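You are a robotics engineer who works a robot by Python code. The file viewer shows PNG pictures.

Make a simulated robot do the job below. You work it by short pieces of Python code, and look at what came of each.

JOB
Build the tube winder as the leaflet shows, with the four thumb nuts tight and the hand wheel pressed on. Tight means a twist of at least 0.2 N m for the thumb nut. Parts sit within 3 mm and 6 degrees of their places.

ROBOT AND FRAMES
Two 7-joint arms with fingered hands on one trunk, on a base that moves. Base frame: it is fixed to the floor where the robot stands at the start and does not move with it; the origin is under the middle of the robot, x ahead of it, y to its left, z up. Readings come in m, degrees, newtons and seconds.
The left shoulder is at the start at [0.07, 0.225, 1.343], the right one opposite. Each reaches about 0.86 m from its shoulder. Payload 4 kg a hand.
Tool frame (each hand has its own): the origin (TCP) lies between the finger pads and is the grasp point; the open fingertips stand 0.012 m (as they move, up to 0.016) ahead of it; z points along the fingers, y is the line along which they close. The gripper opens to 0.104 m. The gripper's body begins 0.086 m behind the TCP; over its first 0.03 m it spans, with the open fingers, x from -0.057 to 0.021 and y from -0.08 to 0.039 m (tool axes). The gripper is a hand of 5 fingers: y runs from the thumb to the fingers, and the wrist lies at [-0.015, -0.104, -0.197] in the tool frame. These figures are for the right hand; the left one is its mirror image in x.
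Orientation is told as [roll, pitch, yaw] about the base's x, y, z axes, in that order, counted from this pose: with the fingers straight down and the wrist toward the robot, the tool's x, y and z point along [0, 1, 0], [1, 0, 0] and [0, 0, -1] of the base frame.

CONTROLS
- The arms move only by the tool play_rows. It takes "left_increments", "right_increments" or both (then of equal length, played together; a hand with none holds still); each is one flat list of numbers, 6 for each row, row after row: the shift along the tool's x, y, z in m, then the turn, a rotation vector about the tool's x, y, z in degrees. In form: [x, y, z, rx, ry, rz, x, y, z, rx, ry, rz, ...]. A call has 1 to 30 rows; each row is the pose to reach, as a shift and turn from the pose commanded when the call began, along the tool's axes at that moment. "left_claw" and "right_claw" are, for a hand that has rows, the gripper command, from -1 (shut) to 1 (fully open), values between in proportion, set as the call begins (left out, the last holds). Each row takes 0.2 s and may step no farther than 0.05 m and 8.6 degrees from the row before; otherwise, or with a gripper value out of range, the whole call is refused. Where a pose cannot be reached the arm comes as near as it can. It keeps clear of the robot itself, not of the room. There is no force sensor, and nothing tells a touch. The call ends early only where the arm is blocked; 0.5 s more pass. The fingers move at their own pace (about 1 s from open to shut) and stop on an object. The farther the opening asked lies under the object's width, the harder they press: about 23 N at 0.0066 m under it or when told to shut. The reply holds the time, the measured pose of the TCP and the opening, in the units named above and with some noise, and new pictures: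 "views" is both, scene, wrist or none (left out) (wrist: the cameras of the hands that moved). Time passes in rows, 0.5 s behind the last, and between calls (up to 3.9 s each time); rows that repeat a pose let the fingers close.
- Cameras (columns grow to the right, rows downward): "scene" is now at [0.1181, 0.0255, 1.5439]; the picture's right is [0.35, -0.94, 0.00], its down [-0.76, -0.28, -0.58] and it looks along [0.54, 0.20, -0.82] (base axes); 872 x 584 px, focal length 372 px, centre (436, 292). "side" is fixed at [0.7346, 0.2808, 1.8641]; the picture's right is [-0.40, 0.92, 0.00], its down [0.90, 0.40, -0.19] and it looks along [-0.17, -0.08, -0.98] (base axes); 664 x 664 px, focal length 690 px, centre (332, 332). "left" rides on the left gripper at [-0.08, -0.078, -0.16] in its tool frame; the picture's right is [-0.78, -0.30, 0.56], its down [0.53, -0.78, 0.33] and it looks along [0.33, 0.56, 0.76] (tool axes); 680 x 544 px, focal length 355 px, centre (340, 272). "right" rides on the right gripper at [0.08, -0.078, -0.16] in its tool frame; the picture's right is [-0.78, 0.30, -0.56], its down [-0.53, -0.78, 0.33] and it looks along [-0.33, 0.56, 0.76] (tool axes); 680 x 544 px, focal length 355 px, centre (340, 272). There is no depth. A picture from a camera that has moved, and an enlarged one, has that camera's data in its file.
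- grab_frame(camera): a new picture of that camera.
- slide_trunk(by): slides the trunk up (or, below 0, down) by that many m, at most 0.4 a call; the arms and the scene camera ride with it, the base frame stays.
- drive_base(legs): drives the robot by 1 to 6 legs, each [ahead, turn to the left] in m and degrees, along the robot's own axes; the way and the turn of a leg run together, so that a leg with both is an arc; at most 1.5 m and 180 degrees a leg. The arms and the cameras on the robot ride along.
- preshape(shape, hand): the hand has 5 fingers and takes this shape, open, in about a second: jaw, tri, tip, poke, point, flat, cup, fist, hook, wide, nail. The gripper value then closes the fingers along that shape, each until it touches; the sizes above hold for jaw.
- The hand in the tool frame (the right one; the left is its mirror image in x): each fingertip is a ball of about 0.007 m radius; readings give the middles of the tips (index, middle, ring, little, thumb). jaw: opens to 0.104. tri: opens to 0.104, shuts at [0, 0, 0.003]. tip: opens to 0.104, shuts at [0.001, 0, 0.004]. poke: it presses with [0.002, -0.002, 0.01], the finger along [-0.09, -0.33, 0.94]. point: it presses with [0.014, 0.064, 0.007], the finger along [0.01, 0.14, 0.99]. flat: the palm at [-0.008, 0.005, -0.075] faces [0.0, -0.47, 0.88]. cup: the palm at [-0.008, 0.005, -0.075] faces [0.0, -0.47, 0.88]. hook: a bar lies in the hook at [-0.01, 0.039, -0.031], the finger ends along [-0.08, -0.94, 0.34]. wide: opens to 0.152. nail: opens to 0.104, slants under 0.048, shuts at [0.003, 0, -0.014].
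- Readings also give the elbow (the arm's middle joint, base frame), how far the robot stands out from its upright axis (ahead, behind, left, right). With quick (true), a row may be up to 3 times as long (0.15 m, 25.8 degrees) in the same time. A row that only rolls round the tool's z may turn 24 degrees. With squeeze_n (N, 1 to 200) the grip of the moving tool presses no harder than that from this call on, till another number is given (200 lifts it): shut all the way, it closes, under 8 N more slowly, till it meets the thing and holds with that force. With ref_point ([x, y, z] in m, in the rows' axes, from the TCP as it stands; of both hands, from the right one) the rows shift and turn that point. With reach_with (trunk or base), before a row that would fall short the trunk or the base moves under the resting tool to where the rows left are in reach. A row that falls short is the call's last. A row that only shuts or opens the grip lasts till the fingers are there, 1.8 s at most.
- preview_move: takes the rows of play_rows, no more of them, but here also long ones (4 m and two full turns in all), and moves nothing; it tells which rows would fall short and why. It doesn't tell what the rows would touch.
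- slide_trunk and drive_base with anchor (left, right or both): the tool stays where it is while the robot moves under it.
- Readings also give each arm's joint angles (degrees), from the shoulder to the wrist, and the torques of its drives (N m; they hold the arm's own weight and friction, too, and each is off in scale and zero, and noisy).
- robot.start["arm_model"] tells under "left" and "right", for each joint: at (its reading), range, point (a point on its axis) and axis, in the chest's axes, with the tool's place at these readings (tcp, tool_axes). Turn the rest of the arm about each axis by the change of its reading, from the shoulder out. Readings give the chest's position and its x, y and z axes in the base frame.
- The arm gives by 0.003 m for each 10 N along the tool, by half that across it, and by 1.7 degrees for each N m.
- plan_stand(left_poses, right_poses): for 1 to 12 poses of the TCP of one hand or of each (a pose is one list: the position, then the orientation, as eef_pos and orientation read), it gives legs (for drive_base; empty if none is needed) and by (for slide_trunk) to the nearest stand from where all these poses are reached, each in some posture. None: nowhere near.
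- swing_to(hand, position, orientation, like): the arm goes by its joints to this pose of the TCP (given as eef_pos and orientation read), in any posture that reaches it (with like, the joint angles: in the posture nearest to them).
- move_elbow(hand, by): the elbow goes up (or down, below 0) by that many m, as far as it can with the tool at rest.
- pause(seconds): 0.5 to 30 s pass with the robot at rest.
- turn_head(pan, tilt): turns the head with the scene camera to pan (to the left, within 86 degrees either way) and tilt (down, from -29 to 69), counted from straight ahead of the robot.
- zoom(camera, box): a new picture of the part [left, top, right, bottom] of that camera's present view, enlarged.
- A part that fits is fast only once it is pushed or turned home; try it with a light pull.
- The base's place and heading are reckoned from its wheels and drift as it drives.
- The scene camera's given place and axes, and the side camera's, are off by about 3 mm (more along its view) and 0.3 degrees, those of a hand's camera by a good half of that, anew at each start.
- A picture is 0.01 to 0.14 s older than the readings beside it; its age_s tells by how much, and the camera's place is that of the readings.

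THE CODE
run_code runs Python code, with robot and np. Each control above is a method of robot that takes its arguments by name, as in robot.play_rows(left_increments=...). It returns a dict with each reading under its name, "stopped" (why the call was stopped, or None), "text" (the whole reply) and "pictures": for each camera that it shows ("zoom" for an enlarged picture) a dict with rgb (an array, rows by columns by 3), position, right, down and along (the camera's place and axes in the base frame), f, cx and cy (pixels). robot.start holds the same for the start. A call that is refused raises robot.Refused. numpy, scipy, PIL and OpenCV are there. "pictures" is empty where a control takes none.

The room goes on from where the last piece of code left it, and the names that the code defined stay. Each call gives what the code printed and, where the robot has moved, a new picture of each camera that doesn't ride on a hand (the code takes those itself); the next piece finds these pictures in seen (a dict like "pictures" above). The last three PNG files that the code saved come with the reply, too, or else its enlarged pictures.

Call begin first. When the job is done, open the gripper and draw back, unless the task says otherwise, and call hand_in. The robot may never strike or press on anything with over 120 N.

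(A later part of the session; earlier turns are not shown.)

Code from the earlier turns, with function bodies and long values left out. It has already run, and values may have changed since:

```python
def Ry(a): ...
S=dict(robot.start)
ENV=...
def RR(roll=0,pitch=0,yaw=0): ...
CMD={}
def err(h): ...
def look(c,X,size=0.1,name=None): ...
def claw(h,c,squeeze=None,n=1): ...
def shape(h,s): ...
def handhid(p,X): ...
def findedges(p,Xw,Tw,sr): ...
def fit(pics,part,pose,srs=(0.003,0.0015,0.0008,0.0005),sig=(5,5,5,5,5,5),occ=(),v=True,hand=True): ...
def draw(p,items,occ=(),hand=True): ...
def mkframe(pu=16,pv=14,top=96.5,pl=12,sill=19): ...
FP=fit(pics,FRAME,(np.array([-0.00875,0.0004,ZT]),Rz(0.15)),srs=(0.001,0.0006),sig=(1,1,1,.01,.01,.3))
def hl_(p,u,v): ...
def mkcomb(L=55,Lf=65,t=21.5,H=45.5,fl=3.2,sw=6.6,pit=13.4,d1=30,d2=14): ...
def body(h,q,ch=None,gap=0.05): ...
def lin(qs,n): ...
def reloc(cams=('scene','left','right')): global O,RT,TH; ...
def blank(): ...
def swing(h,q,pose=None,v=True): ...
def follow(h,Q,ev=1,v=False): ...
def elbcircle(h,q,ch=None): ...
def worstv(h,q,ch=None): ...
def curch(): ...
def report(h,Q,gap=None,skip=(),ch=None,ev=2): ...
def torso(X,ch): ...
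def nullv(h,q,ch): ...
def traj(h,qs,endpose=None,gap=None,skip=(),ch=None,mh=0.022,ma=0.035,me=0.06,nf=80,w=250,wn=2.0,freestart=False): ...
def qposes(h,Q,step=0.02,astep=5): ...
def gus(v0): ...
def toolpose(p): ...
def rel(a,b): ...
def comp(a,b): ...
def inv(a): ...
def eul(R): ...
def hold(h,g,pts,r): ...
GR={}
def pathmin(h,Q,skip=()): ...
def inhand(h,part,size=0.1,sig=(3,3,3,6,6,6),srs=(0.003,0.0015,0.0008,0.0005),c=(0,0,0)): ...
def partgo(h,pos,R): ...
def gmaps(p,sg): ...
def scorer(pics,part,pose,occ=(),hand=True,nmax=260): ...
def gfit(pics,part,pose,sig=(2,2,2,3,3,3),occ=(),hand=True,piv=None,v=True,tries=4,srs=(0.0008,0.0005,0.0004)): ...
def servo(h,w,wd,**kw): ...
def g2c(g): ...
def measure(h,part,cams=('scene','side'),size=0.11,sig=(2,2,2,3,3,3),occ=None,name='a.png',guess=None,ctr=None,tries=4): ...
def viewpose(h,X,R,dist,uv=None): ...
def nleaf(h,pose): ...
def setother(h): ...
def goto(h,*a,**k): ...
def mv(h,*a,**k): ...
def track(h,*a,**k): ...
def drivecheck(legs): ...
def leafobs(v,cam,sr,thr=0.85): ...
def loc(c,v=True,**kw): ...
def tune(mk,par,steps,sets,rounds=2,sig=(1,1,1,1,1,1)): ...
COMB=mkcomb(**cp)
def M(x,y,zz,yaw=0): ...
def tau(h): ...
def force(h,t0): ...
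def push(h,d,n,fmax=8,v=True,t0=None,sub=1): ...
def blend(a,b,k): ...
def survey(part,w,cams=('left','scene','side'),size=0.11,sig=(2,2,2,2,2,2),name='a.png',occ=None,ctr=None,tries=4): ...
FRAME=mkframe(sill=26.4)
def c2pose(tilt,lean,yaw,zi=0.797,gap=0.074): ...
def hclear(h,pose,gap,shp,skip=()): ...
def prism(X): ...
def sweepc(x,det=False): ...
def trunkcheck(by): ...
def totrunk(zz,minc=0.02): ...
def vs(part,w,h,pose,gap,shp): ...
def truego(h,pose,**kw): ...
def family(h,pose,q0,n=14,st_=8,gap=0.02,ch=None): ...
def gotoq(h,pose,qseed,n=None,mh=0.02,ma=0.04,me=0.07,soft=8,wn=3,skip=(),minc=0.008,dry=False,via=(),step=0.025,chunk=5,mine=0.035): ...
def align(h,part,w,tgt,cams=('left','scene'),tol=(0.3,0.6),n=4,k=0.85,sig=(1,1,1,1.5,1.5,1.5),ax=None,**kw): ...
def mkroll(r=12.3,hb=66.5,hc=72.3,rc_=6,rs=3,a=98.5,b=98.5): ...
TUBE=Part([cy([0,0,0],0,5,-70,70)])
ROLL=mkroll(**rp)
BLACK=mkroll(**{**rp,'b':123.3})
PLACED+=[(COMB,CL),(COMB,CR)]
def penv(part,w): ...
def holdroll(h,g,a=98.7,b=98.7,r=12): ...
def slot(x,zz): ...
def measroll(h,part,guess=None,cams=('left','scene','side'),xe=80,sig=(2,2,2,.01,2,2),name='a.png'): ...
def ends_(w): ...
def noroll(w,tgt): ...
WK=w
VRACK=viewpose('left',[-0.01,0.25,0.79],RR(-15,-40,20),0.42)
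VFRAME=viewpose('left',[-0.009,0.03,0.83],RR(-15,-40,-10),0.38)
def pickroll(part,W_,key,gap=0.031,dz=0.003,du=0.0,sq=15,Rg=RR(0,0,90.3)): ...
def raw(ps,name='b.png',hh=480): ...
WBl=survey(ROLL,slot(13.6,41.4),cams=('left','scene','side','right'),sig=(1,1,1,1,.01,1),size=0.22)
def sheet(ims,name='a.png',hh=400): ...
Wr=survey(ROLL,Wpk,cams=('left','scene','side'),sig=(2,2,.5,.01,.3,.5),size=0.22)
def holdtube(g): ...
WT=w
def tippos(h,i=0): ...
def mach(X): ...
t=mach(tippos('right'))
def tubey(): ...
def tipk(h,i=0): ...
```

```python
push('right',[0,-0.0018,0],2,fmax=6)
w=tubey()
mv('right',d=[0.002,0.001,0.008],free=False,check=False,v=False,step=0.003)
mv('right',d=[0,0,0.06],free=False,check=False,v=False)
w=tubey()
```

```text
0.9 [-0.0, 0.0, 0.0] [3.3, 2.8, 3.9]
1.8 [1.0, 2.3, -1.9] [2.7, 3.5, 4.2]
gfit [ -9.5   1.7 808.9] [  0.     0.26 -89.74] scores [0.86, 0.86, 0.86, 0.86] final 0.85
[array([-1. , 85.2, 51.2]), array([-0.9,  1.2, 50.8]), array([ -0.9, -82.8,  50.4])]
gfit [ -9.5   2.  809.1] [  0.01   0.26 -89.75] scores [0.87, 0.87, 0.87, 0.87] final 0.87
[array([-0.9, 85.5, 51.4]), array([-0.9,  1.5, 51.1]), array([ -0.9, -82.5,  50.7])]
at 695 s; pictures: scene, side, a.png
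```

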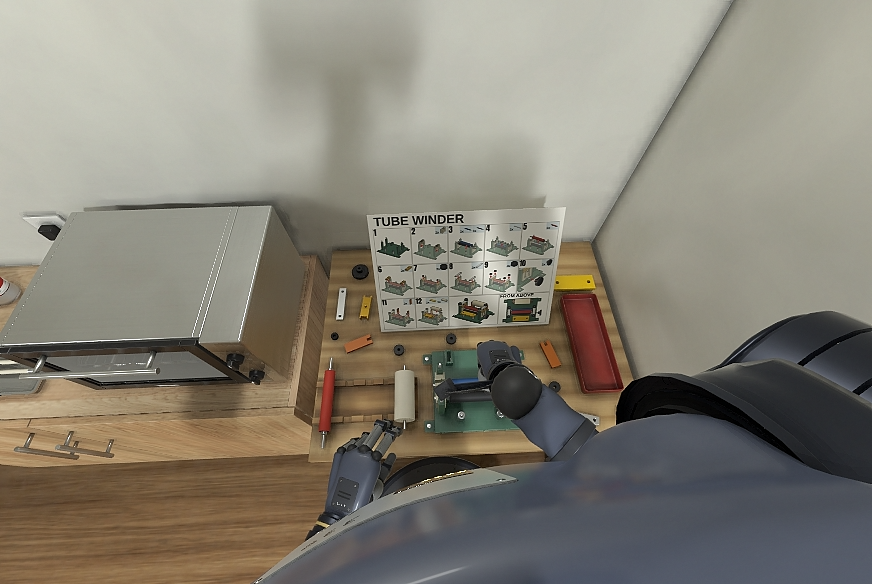

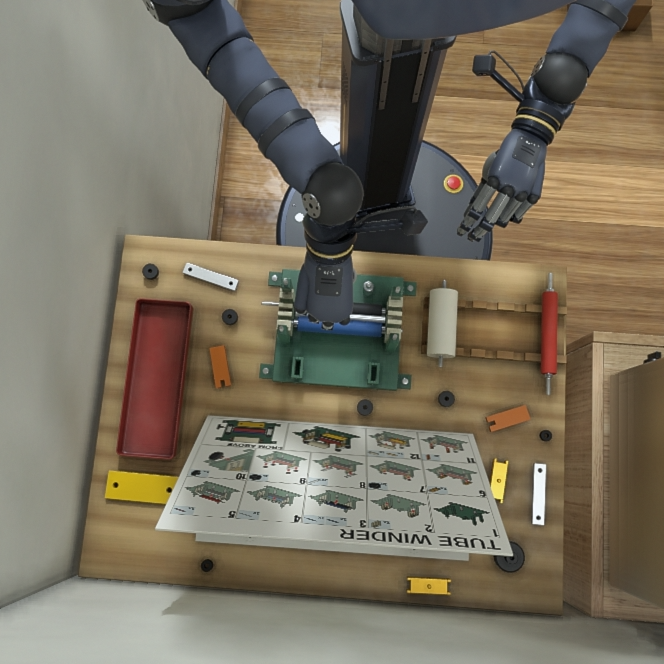

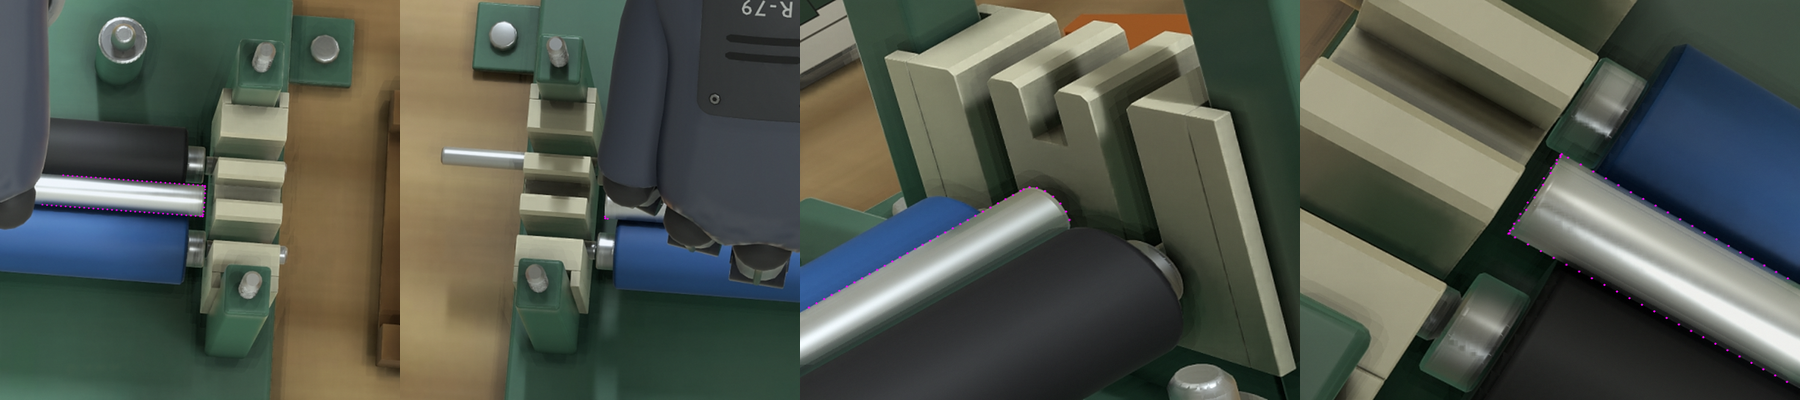

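```python
print(tipk('right'),S['right_fingertips'][0])
t=tipk('right')
mv('right',d=np.array([-2.0-t[0],8-t[1],66-t[2]])*1e-3,free=False,check=False,v=False)
print(tipk('right'),mach(tippos('right')))
push('right',[0,0,-0.0055],5,fmax=5)
print(tipk('right'),S['right_fingertips'][0],err('right'))
sheet([look('left',M(0,0,55)[0],0.08),look('right',M(0,0,55)[0],0.08)],'b.png')
```

```text
[ -0.1  -0.3 126.1] [0.003, 0.0, 0.0028]
[-2.  8. 66.] [-0.5  8.1 65.8]
1.1 [-0.0, 0.0, 0.0] [1.5, 0.7, 0.8]
2.2 [2.4, 3.6, -0.3] [1.3, 0.9, 1.8]
3.3 [3.8, 1.3, 2.7] [1.0, 2.2, 2.6]
4.4 [1.7, 0.1, 4.0] [1.5, 2.2, 3.4]
5.5 [3.6, -0.2, 4.3] [3.5, 0.9, 3.5]
[-1.4  7.9 60.8] [0.0029, 0.0006, 0.0024] (array([3.5, 0.9, 3.5]), array([ 0.19, -0.22, -0.27]))
at 698 s; pictures: scene, side, b.png
```

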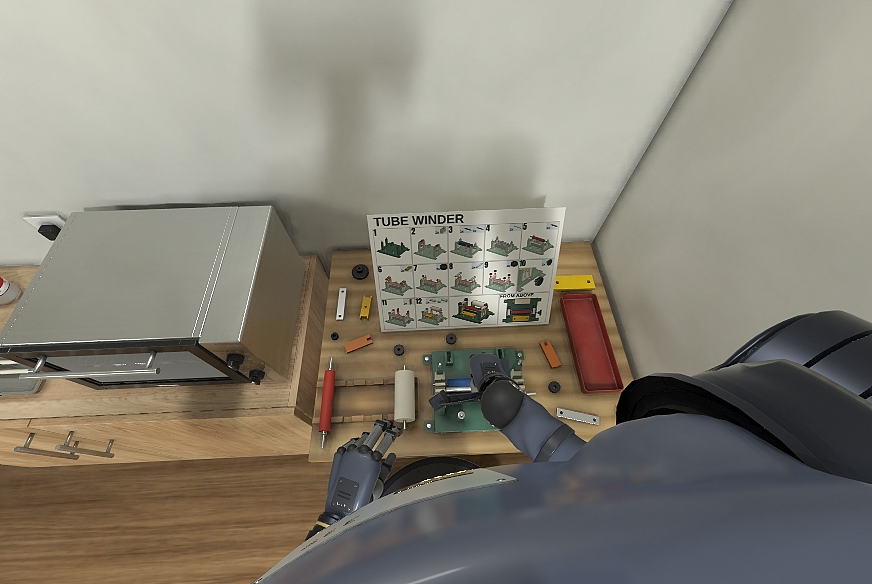

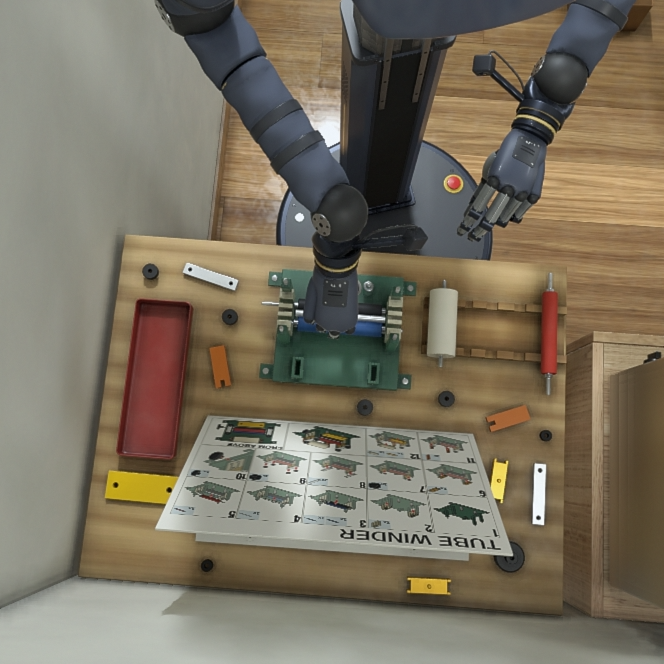

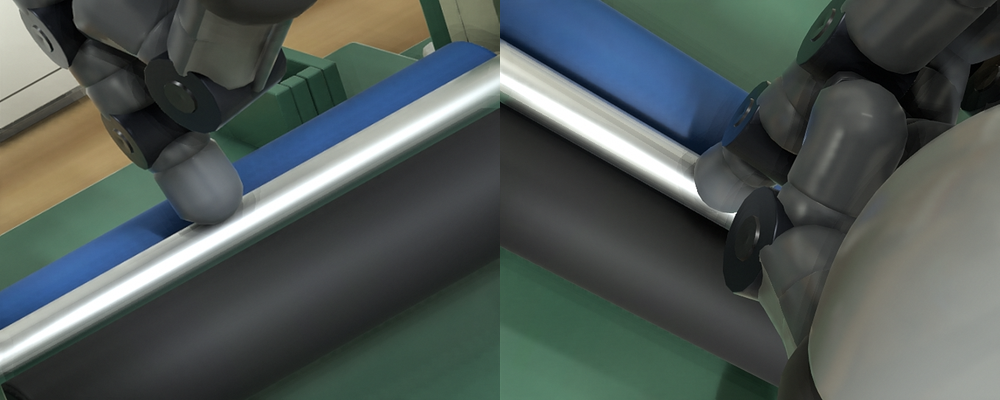

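```python
mv('right',d=[-0.0015,0,0.001],free=False,check=False,v=False)
for i in range(5):
    push('right',[0,-0.002,0],1,fmax=8)
    w=tubey(); y=ends_(w)[1][1]
    if y<0.3:break
print(tipk('right'),S['right_fingertips'][0],err('right'))
```

```text
2.0 [-0.0, 0.0, 0.0] [2.2, 2.7, 2.8]
gfit [ -9.5   1.8 809. ] [  0.     0.24 -89.76] scores [0.85, 0.85, 0.85, 0.84] final 0.85
[array([-1. , 85.3, 51.3]), array([-1. ,  1.3, 50.9]), array([ -1. , -82.7,  50.6])]
2.0 [-0.0, 0.0, 0.0] [3.3, 1.8, 4.0]
gfit [ -9.5   1.5 808.9] [  0.     0.22 -89.74] scores [0.85, 0.84, 0.84, 0.84] final 0.84
[array([-1. , 84.9, 51.2]), array([-1. ,  0.9, 50.9]), array([ -0.9, -83.1,  50.6])]
2.0 [-0.0, 0.0, 0.0] [2.3, 3.2, 2.9]
gfit [ -9.5   1.4 809. ] [  0.     0.28 -89.77] scores [0.85, 0.85, 0.85, 0.85] final 0.85
[array([-0.9, 84.9, 51.3]), array([-1. ,  0.9, 50.9]), array([ -1. , -83.1,  50.5])]
2.0 [-0.0, 0.0, 0.0] [2.2, 1.4, 2.0]
gfit [ -9.5   1.2 808.9] [  0.     0.24 -89.73] scores [0.86, 0.86, 0.86, 0.86] final 0.85
[array([-1. , 84.6, 51.2]), array([-0.9,  0.6, 50.9]), array([ -0.9, -83.4,  50.5])]
2.0 [-0.0, 0.0, 0.0] [1.7, 2.7, 1.6]
gfit [ -9.5   1.1 808.9] [  0.     0.26 -89.71] scores [0.86, 0.86, 0.86, 0.86] final 0.86
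[array([-1. , 84.6, 51.2]), array([-0.9,  0.6, 50.9]), array([ -0.8, -83.4,  50.5])]
[-1.1 -3.5 60.2] [0.0015, 0.0026, 0.0039] (array([1.7, 2.7, 1.6]), array([ 0.29, -0.02, -0.18]))
at 702 s; pictures: scene, side, a.png
```

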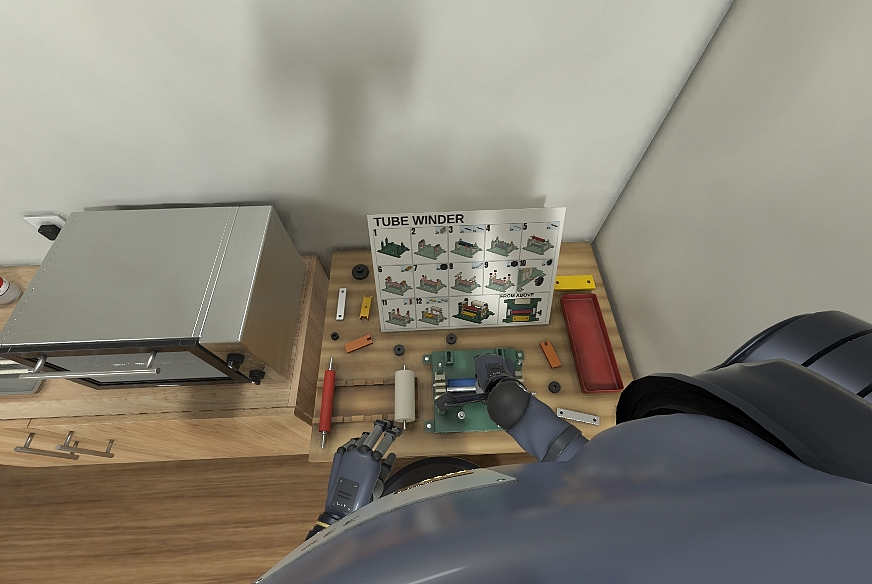

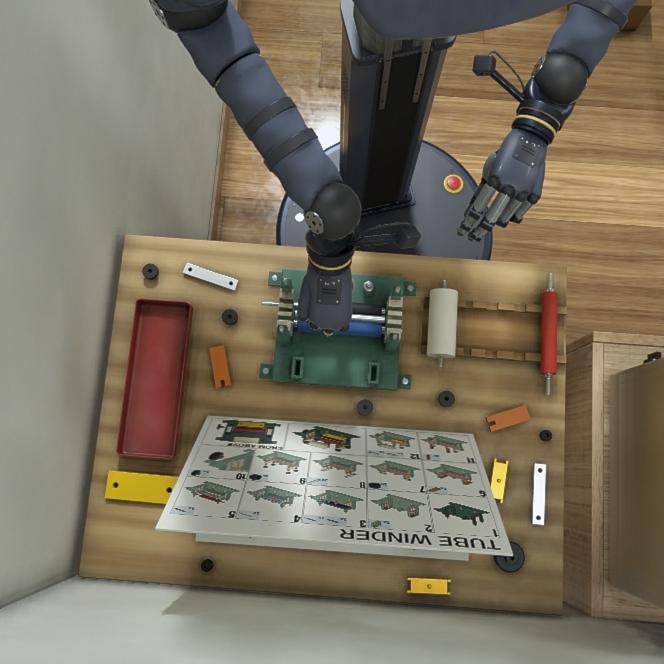

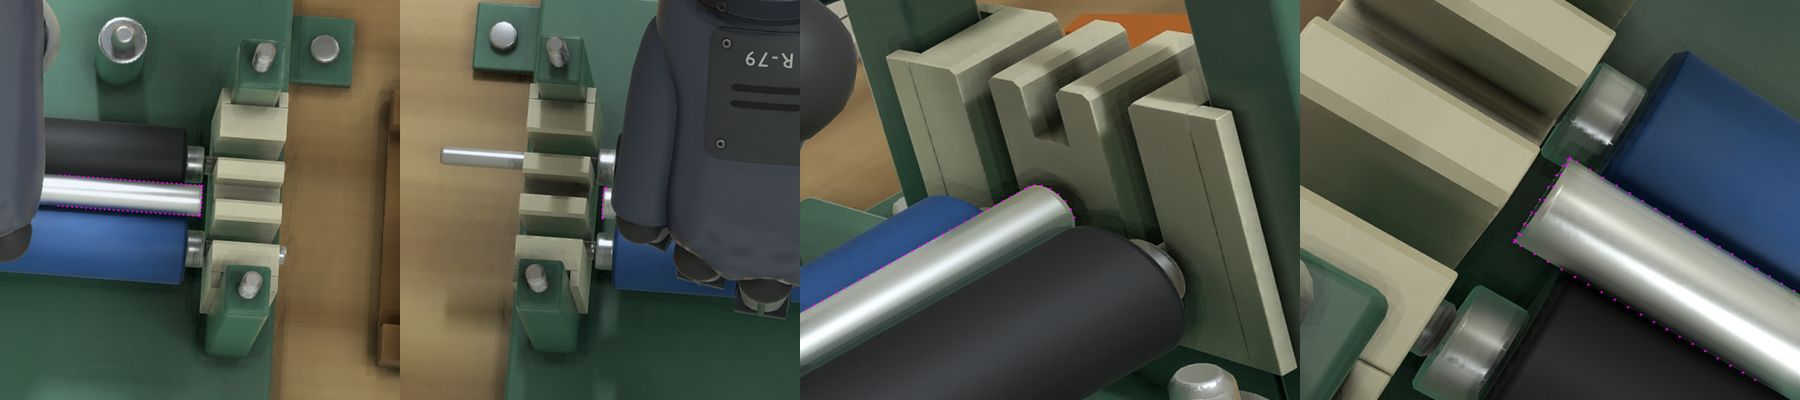

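```python
for i in range(3):
    push('right',[-0.0002,-0.004,0],2,fmax=8,v=False)
    w=tubey(); y=ends_(w)[1][1]
    if y<-0.3:break
mv('right',d=[0.002,0.0,0.008],free=False,check=False,v=False,step=0.003)
mv('right',d=[0,0.015,0.07],free=False,check=False,v=False)
WT=tubey()
def rolly(part,W_,x,ends=(70,-70),name=None):
    for c in ('left','scene','side','right'): loc(c,v=False)
    pics=[look(c,M(x,s,44)[0],0.05) for c,s in (('side',70),('side',-70),('left',-70),('right',70),('scene',70))]
    occ=[(FRAME,FP)]+[p for p in PLACED if np.linalg.norm(p[1][0]-W_[0])>0.005]
    w=gfit(pics,part,W_,sig=(1,2,.5,1,.01,1),occ=occ); print(ends_(w))
    if name:sheet([draw(p,[(part,w)],occ=occ) for p in pics],name)
    return w
wk_=rolly(BLACK,WK,-13.8,name='b.png'); wb_=rolly(ROLL,WBl,12.5)
```

```text
gfit [ -9.5   1.1 808.9] [  0.01   0.24 -89.69] scores [0.86, 0.86, 0.86, 0.86] final 0.87
[array([-1. , 84.6, 51.2]), array([-0.9,  0.6, 50.9]), array([ -0.8, -83.4,  50.5])]
gfit [ -9.5   1.1 809.1] [  0.01   0.36 -89.75] scores [0.87, 0.87, 0.87, 0.75] final 0.86
[array([-0.9, 84.5, 51.5]), array([-0.9,  0.5, 51. ]), array([ -0.9, -83.5,  50.5])]
gfit [ -9.5   0.8 809. ] [  0.     0.28 -89.77] scores [0.87, 0.87, 0.87, 0.87] final 0.87
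[array([-0.9, 84.3, 51.4]), array([-0.9,  0.3, 51. ]), array([ -0.9, -83.7,  50.6])]
gfit [ -9.5   1.  809.1] [  0.     0.24 -89.77] scores [0.85, 0.85, 0.85, 0.85] final 0.85
[array([-0.9, 84.5, 51.4]), array([-0.9,  0.5, 51. ]), array([ -0.9, -83.5,  50.7])]
gfit [-23.5  -0.3 799.3] [  0.14   0.18 -89.76] scores [0.59, 0.59, 0.58, 0.58] final 0.59
[array([-14.9,  83.3,  41.5]), array([-14.9,  -0.7,  41.3]), array([-14.9, -84.7,  41. ])]
gfit [  4.5   1.7 799.3] [  0.     0.22 -89.76] scores [0.64, 0.64, 0.64, 0.64] final 0.64
[array([13. , 85.1, 41.5]), array([13.1,  1.1, 41.2]), array([ 13.1, -82.9,  40.9])]
at 708 s; pictures: scene, side, a.png, b.png
```

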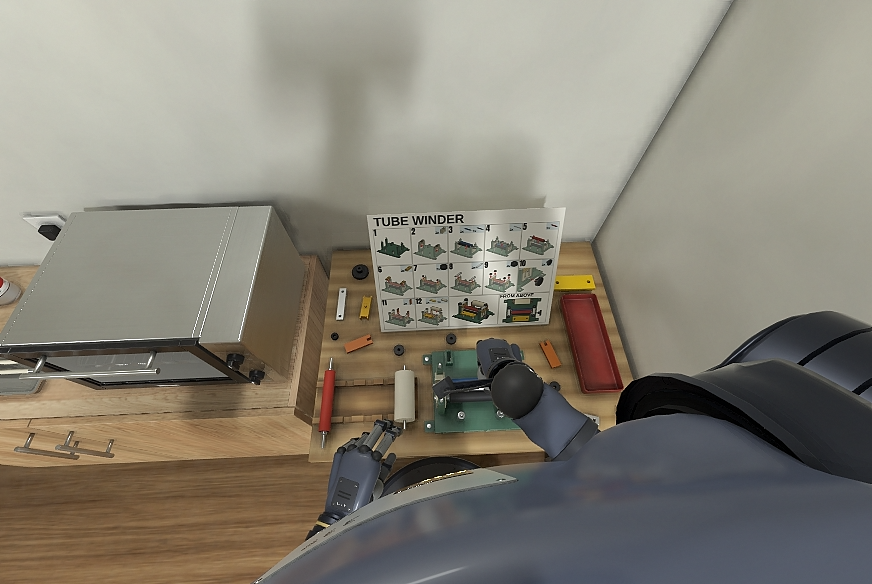

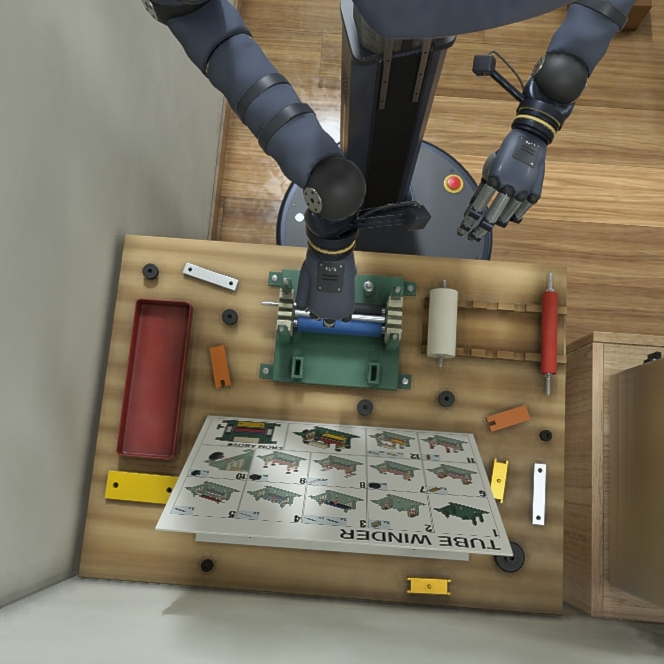

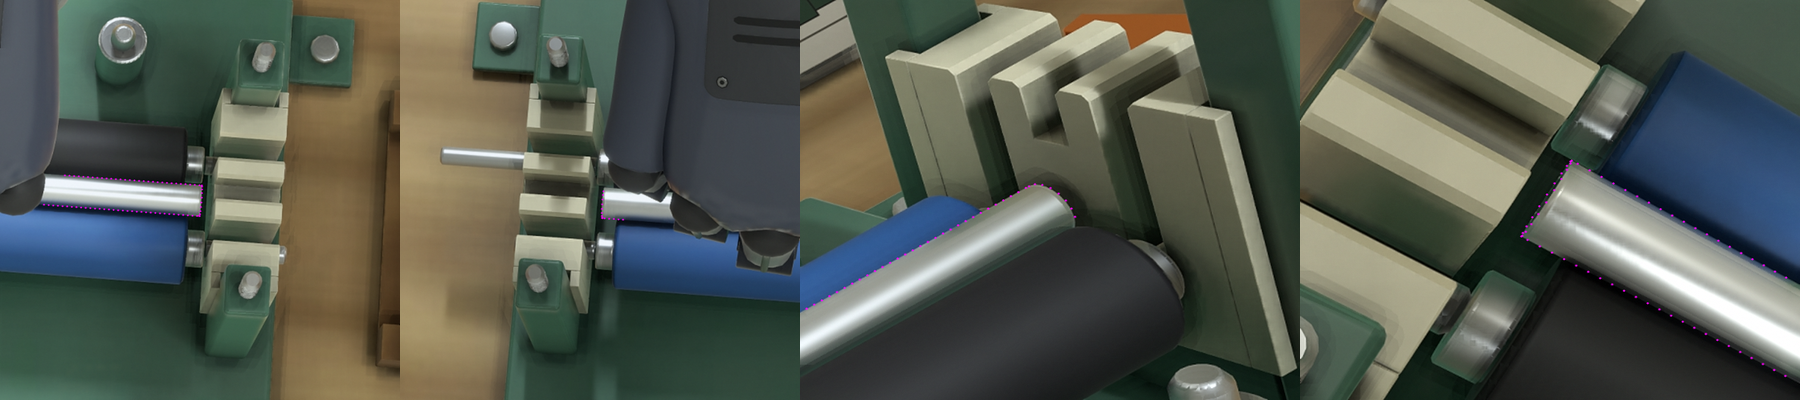

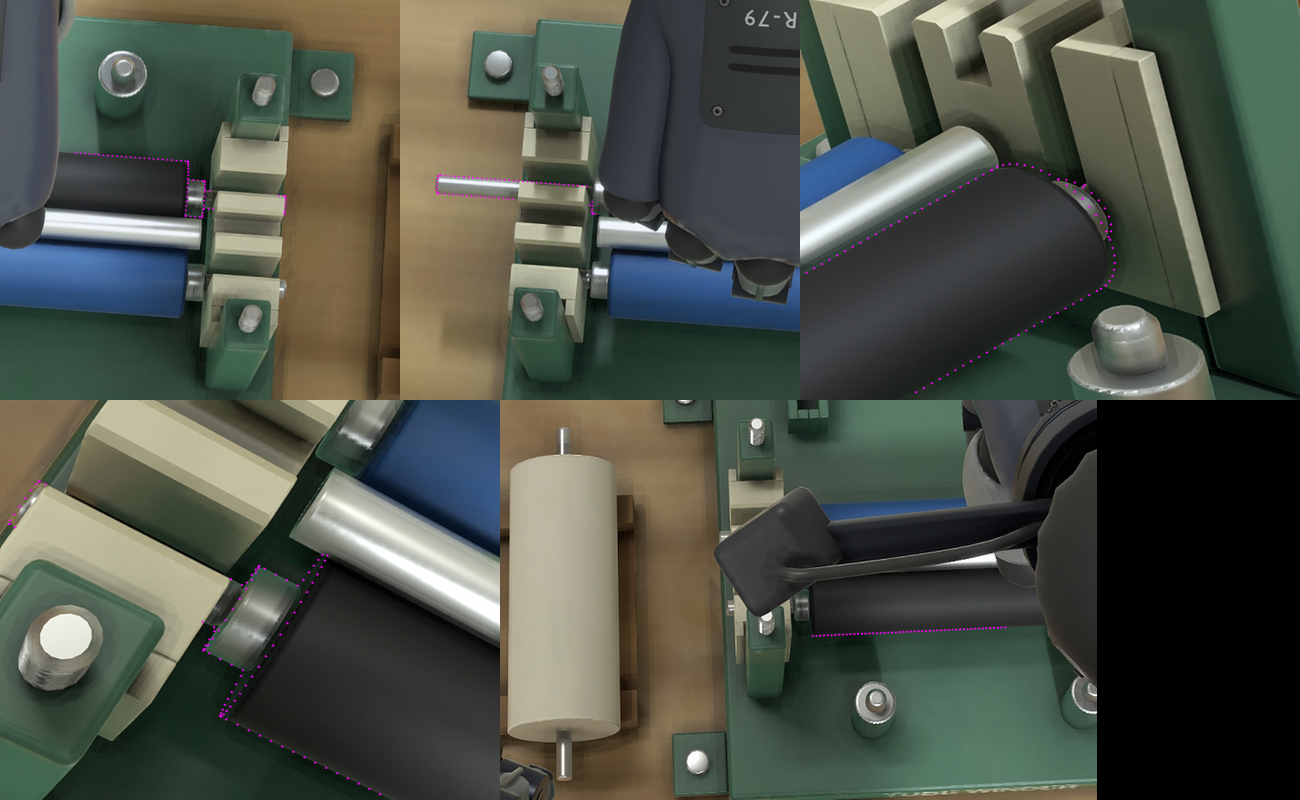

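```python
WK,WBl=wk_,wb_
print([(p is COMB,p is BLACK,p is ROLL,p is TUBE) for p,_ in PLACED])
PLACED[2:]=[(BLACK,WK),(ROLL,WBl),(TUBE,WT)]
ENV['black']=penv(BLACK,WK);ENV['blue']=penv(ROLL,WBl);ENV['tube']=penv(TUBE,WT)
for i in (0,1):
    c=PLACED[i][1]; occ=[(FRAME,FP)]+PLACED[:i]+PLACED[i+1:]
    w=survey(COMB,c,cams=('left','scene','side','right') if c[0][1]>0 else ('left','scene','side'),sig=(1,1,.3,.3,.3,.5),occ=occ,size=0.09,name='a.png' if i else 'b.png')
    print('old',mach(c[0]),'new',mach(w[0]),eul(w[1])); PLACED[i]=(COMB,w)
mv('right',d=[0,0.0,0.03],free=False)
shape('right','tri'); claw('right',g2c(0.031),n=3)
goto('left',VRACK)
```

```text
[(True, False, False, False), (True, False, False, False), (False, True, False, False), (False, False, True, False), (False, False, False, True)]
gfit [ -9.6  85.2 784.6] [ 0.11 -0.23  0.26] scores [0.76, 0.76, 0.76, 0.76] final 0.75
old [-0.1 84.8 26.5] new [-0.7 84.6 26.6] [ 0.11 -0.23  0.26]
gfit [ -9.  -83.2 784.1] [  -0.26    0.03 -179.76] scores [0.69, 0.69, 0.69, 0.68] final 0.68
old [ -0.7 -84.4  26. ] new [ -0.8 -83.7  26.1] [  -0.26    0.03 -179.76]
right [-0.0105 -0.0015  0.9303] [ 0.  5. -0.] err [0.6 0.8 1. ] [ 0.09  0.08 -0.16] gap 0.0 q [-31  15 -19 128 -20 -71  45] [(0.079, 'postL', 'hand26'), (0.085, 'postR', 'hand19')]
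plan left n 8 cost 33 ik 0.0 [(0.114, 'postL', 'hand26'), (0.123, 'paper', 'hand19')] qend [-58  17 -14 100  19  40  -5]
at 715 s; pictures: scene, side, b.png, a.png
```

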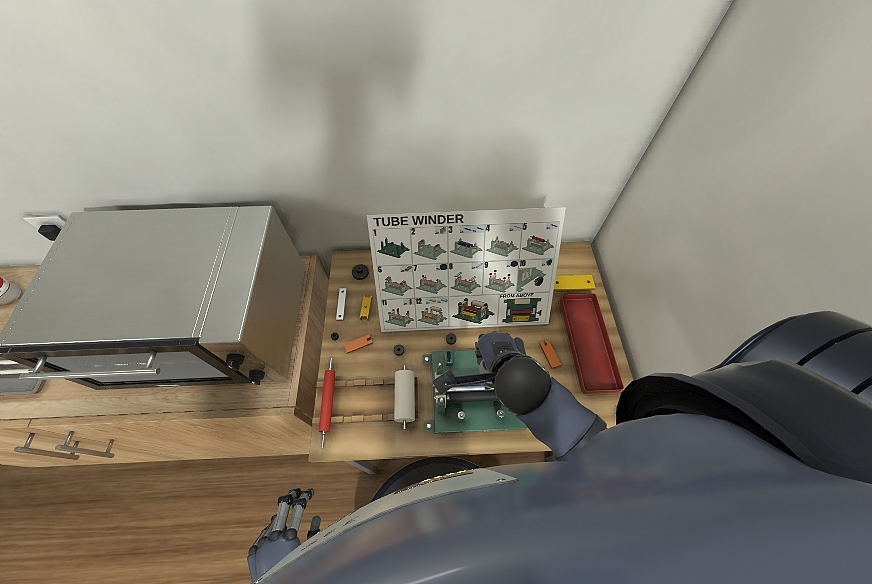

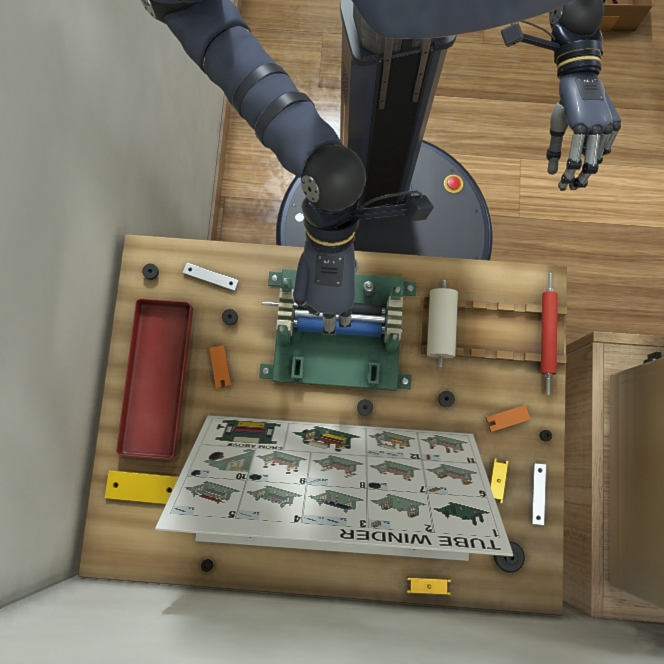

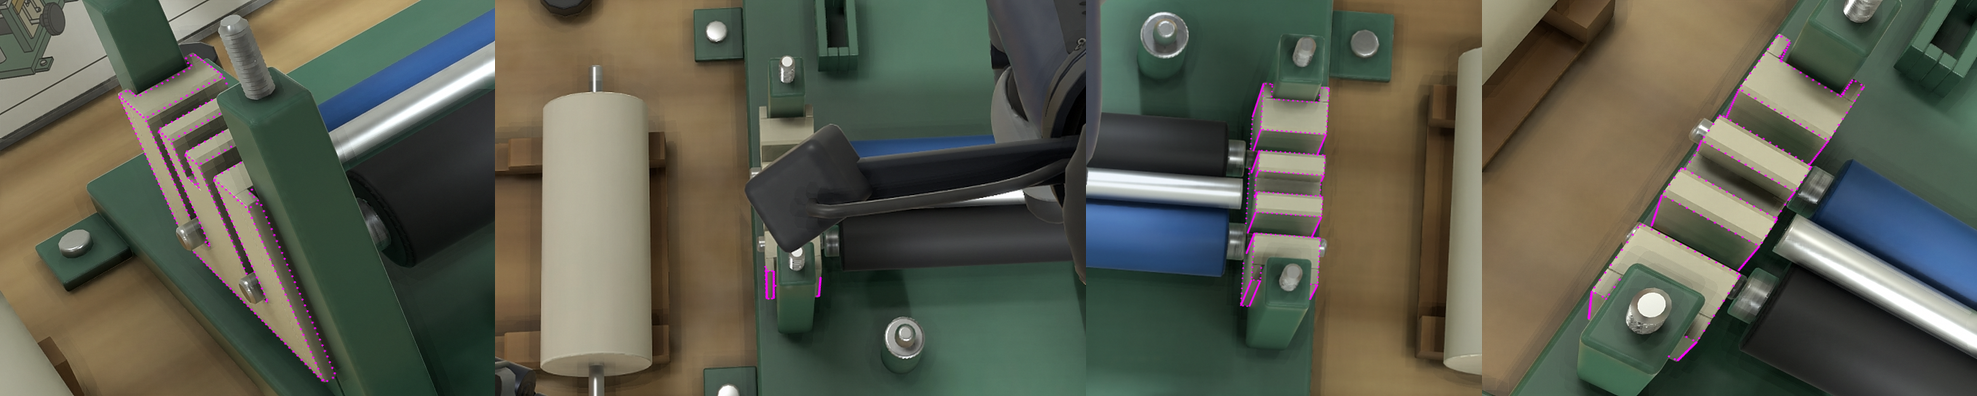

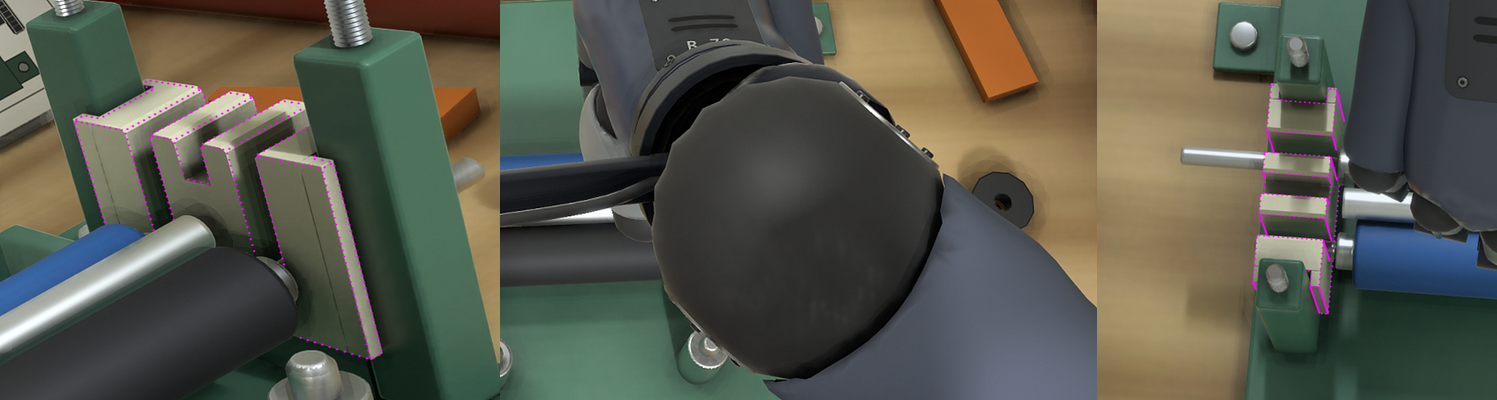

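```python
Rg=RR(0,0,90.5)
gp=Wr[0]+[0,0,0.003]
goto('right',(gp+[0,0,0.07],Rg))
ENV.pop('red')
truego('right',(gp+[0,0,0.03],Rg),step=0.01,v=False)
wk=survey(ROLL,Wr,cams=('right',),sig=(1,2,.3,.01,.1,.3),size=0.16,name=None);tp=toolpose(survey.pics[0]);print('hand rel',(tp[0]-wk[0])*1000)
mv('right',d=wk[0]+[0,0,0.030]-tp[0],free=False,v=False);print(push('right',[0,0,-0.027],6,fmax=5,v=False))
print(claw('right',-1,squeeze=15,n=3),S['right_fingertips'])
GR['right']=rel((gp,Rg),Wr);mv('right',d=[0,0,0.04],step=0.005,free=False,check=False,v=False)
holdroll('right',GR['right'])
print(S['right_finger_gap'])
sheet([look('left',CMD['right'][0],0.2)])
```

```text
plan right n 18 cost 92 ik 0.0 [(0.05, 'oven', 'hand29'), (0.054, 'red', 'hand26')] qend [ 33   6 -79  72  39 -39  -8]
true-cmd [ 0.9  0.9 -0.8] [-0.03  0.09 -0.23]
gfit [-13.3 334.9 782. ] [0.   0.48 0.32] scores [0.65, 0.65, 0.64, 0.64] final 0.63
hand rel [-1.0613  2.4137 33.2589]
True
0.0217 [[0.0082, 0.0178, 0.0042], [-0.0087, 0.0181, 0.0043], [-0.0242, -0.0061, -0.0631], [-0.0359, -0.0078, -0.0692], [0.0004, -0.0149, 0.0021]]
0.0215
at 732 s; pictures: scene, side, a.png
```

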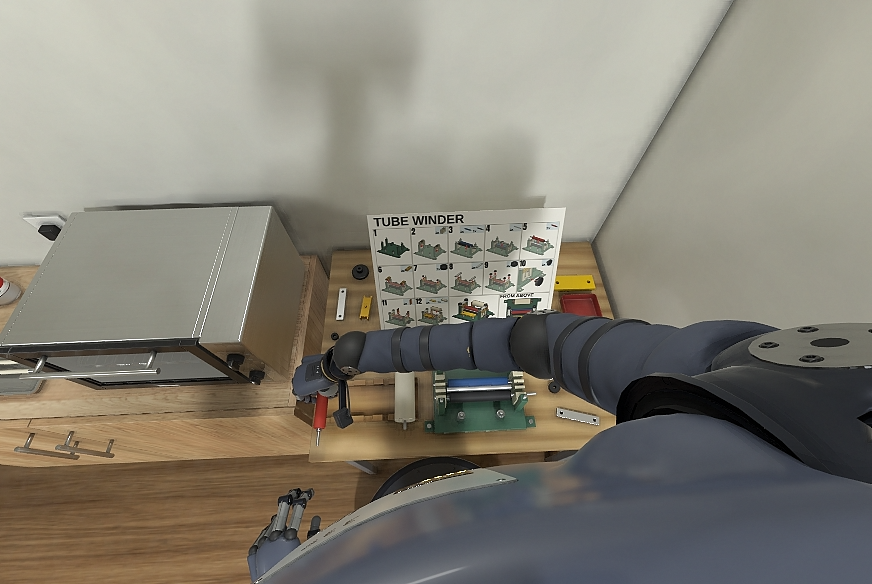

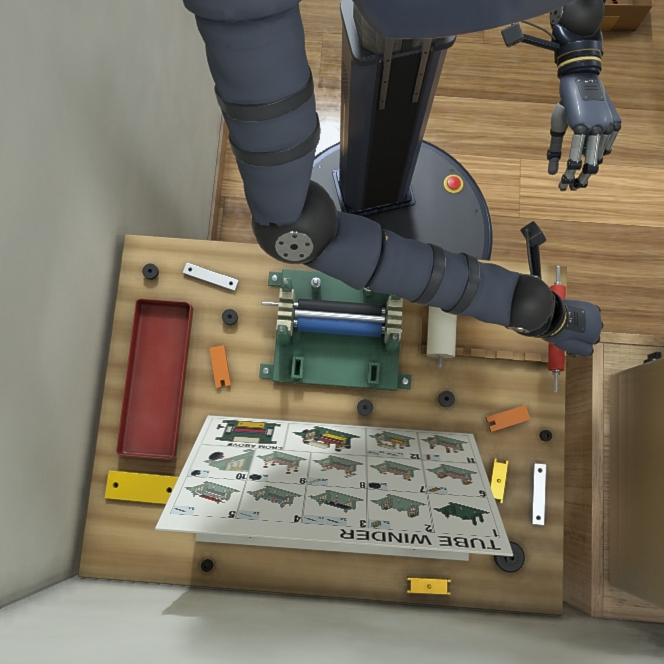

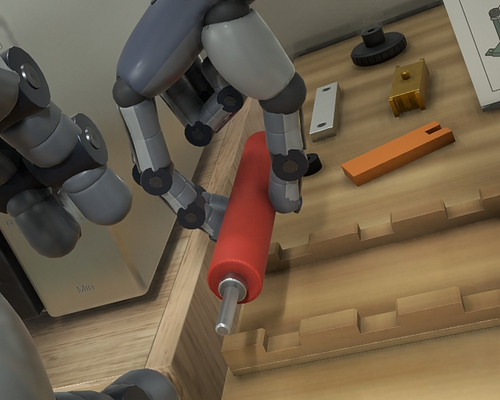

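```python
mv('right',d=[0,-0.04,0.05],free=False,v=False)
t=M(-0.75,0.5,140,-90); tp=partgo('right',t[0],Ry(8)@t[1]); print(eul(tp[1]))
goto('right',tp)
goto('left',VFRAME)
w=measroll('right',ROLL,name=None); print(ends_(w))
tg=M(-0.75,0.5,100,-90)
servo('right',w,noroll(w,tg),v=False,step=0.008)
w=measroll('right',ROLL,name=None); print(ends_(w))
tg=M(-0.75,0.5,82,-90)
servo('right',w,noroll(blend(w,noroll(w,tg),0.6),(tg[0],blend(w,noroll(w,tg),0.6)[1])),v=False)
w=measroll('right',ROLL); print(ends_(w))
```

```text
[-172.      0.47   90.28]
plan right n 17 cost 47 ik 0.0 [(0.018, 'postL', 'held'), (0.019, 'postR', 'held')] qend [-26  20 -24 122 -17 -71  52]
plan left n 8 cost 32 ik 0.0 [(0.111, 'postL', 'hand26'), (0.112, 'other', 'hand22')] qend [-38  25 -35 106  10  17  -2]
gfit [ -8.4   1.3 897. ] [ -7.92  -0.22 -89.41] scores [0.65, 0.65, 0.65, 0.65] final 0.65
[array([ -0.4,  84.8, 138.6]), array([  0.2,   0.8, 138.9]), array([  0.7, -83.2, 139.2])]
gfit [ -9.9   0.6 858.5] [ -7.98  -0.38 -90.16] scores [0.68, 0.68, 0.68, 0.68] final 0.67
[array([-0.8, 84.1, 99.8]), array([ -1.3,   0.1, 100.4]), array([ -1.9, -83.9, 101. ])]
gfit [ -8.9   2.  839.2] [ -7.96   0.13 -90.16] scores [0.68, 0.68, 0.68, 0.68] final 0.68
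[array([ 0.2, 85.5, 81.3]), array([-0.3,  1.5, 81.1]), array([ -0.9, -82.5,  80.9])]
at 745 s; pictures: scene, side, a.png
```

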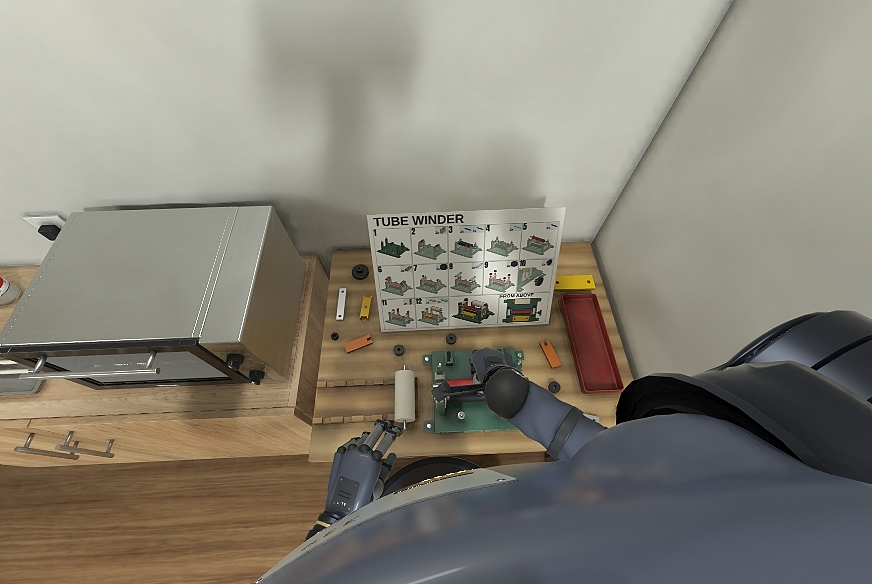

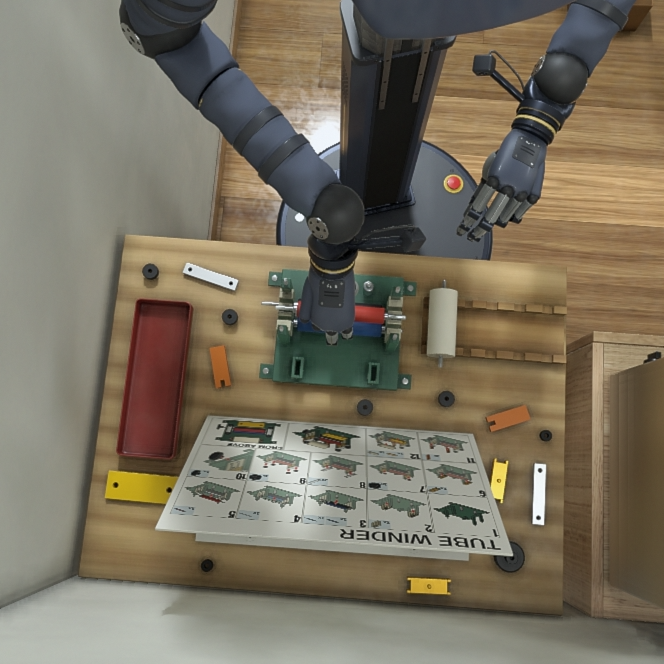

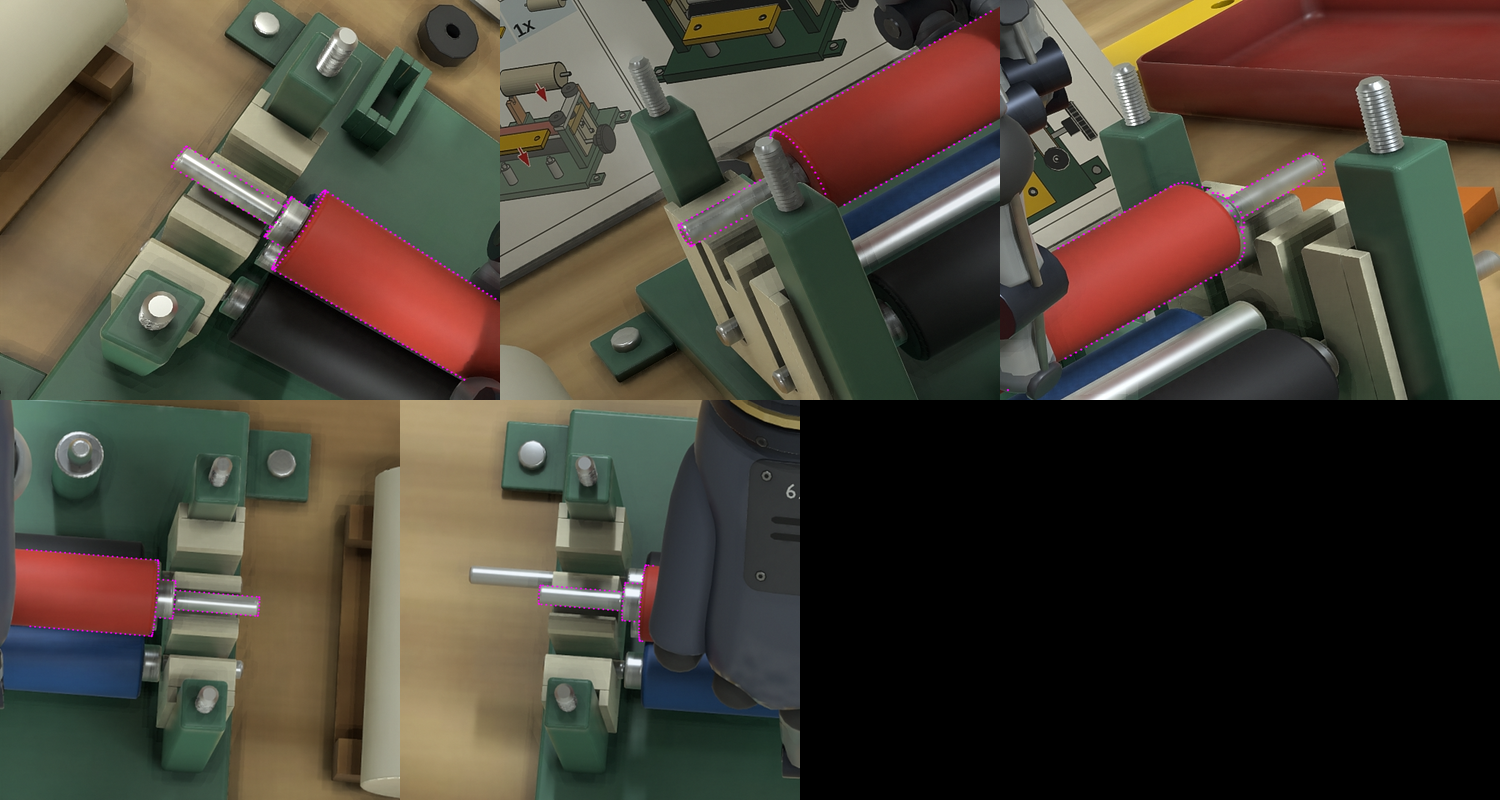

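```python
tg=M(-0.75,0.6,81,-90)
g=blend(w,noroll(w,tg),0.65); servo('right',w,g,v=False)
w=measroll('right',ROLL,name=None); print(ends_(w))
e=np.array(ends_(w))
assert np.abs(e[:,0]+0.75).max()<0.9 and abs(e[1,1]-0.5)<0.9
print(push('right',[0,0,-(e[1,2]-69.5)*1e-3],6,fmax=5))
w=measroll('right',ROLL); print(ends_(w))
```

```text
gfit [ -8.8   1.4 840. ] [ -7.93   0.01 -89.89] scores [0.67, 0.67, 0.67, 0.67] final 0.66
[array([-0. , 84.8, 82. ]), array([-0.2,  0.8, 82. ]), array([ -0.4, -83.2,  82. ])]
2.1 [-0.0, 0.0, 0.0] [0.6, 0.3, 0.7]
4.2 [-0.7, 0.3, 0.2] [0.0, 1.7, -0.2]
6.3 [-0.2, 1.3, 0.2] [0.3, -0.9, 1.2]
8.3 [0.5, 0.7, 0.3] [0.0, 0.2, -0.3]
10.4 [-0.5, -1.2, 1.4] [0.5, -0.6, 0.6]
12.5 [-0.1, 0.4, 1.0] [0.4, 0.7, -0.1]
True
gfit [ -9.4   1.2 827.7] [ -7.97  -0.42 -89.95] scores [0.69, 0.69, 0.69, 0.69] final 0.68
[array([-0.5, 84.7, 69. ]), array([-0.8,  0.7, 69.6]), array([ -1.1, -83.3,  70.2])]
at 749 s; pictures: scene, side, a.png
```

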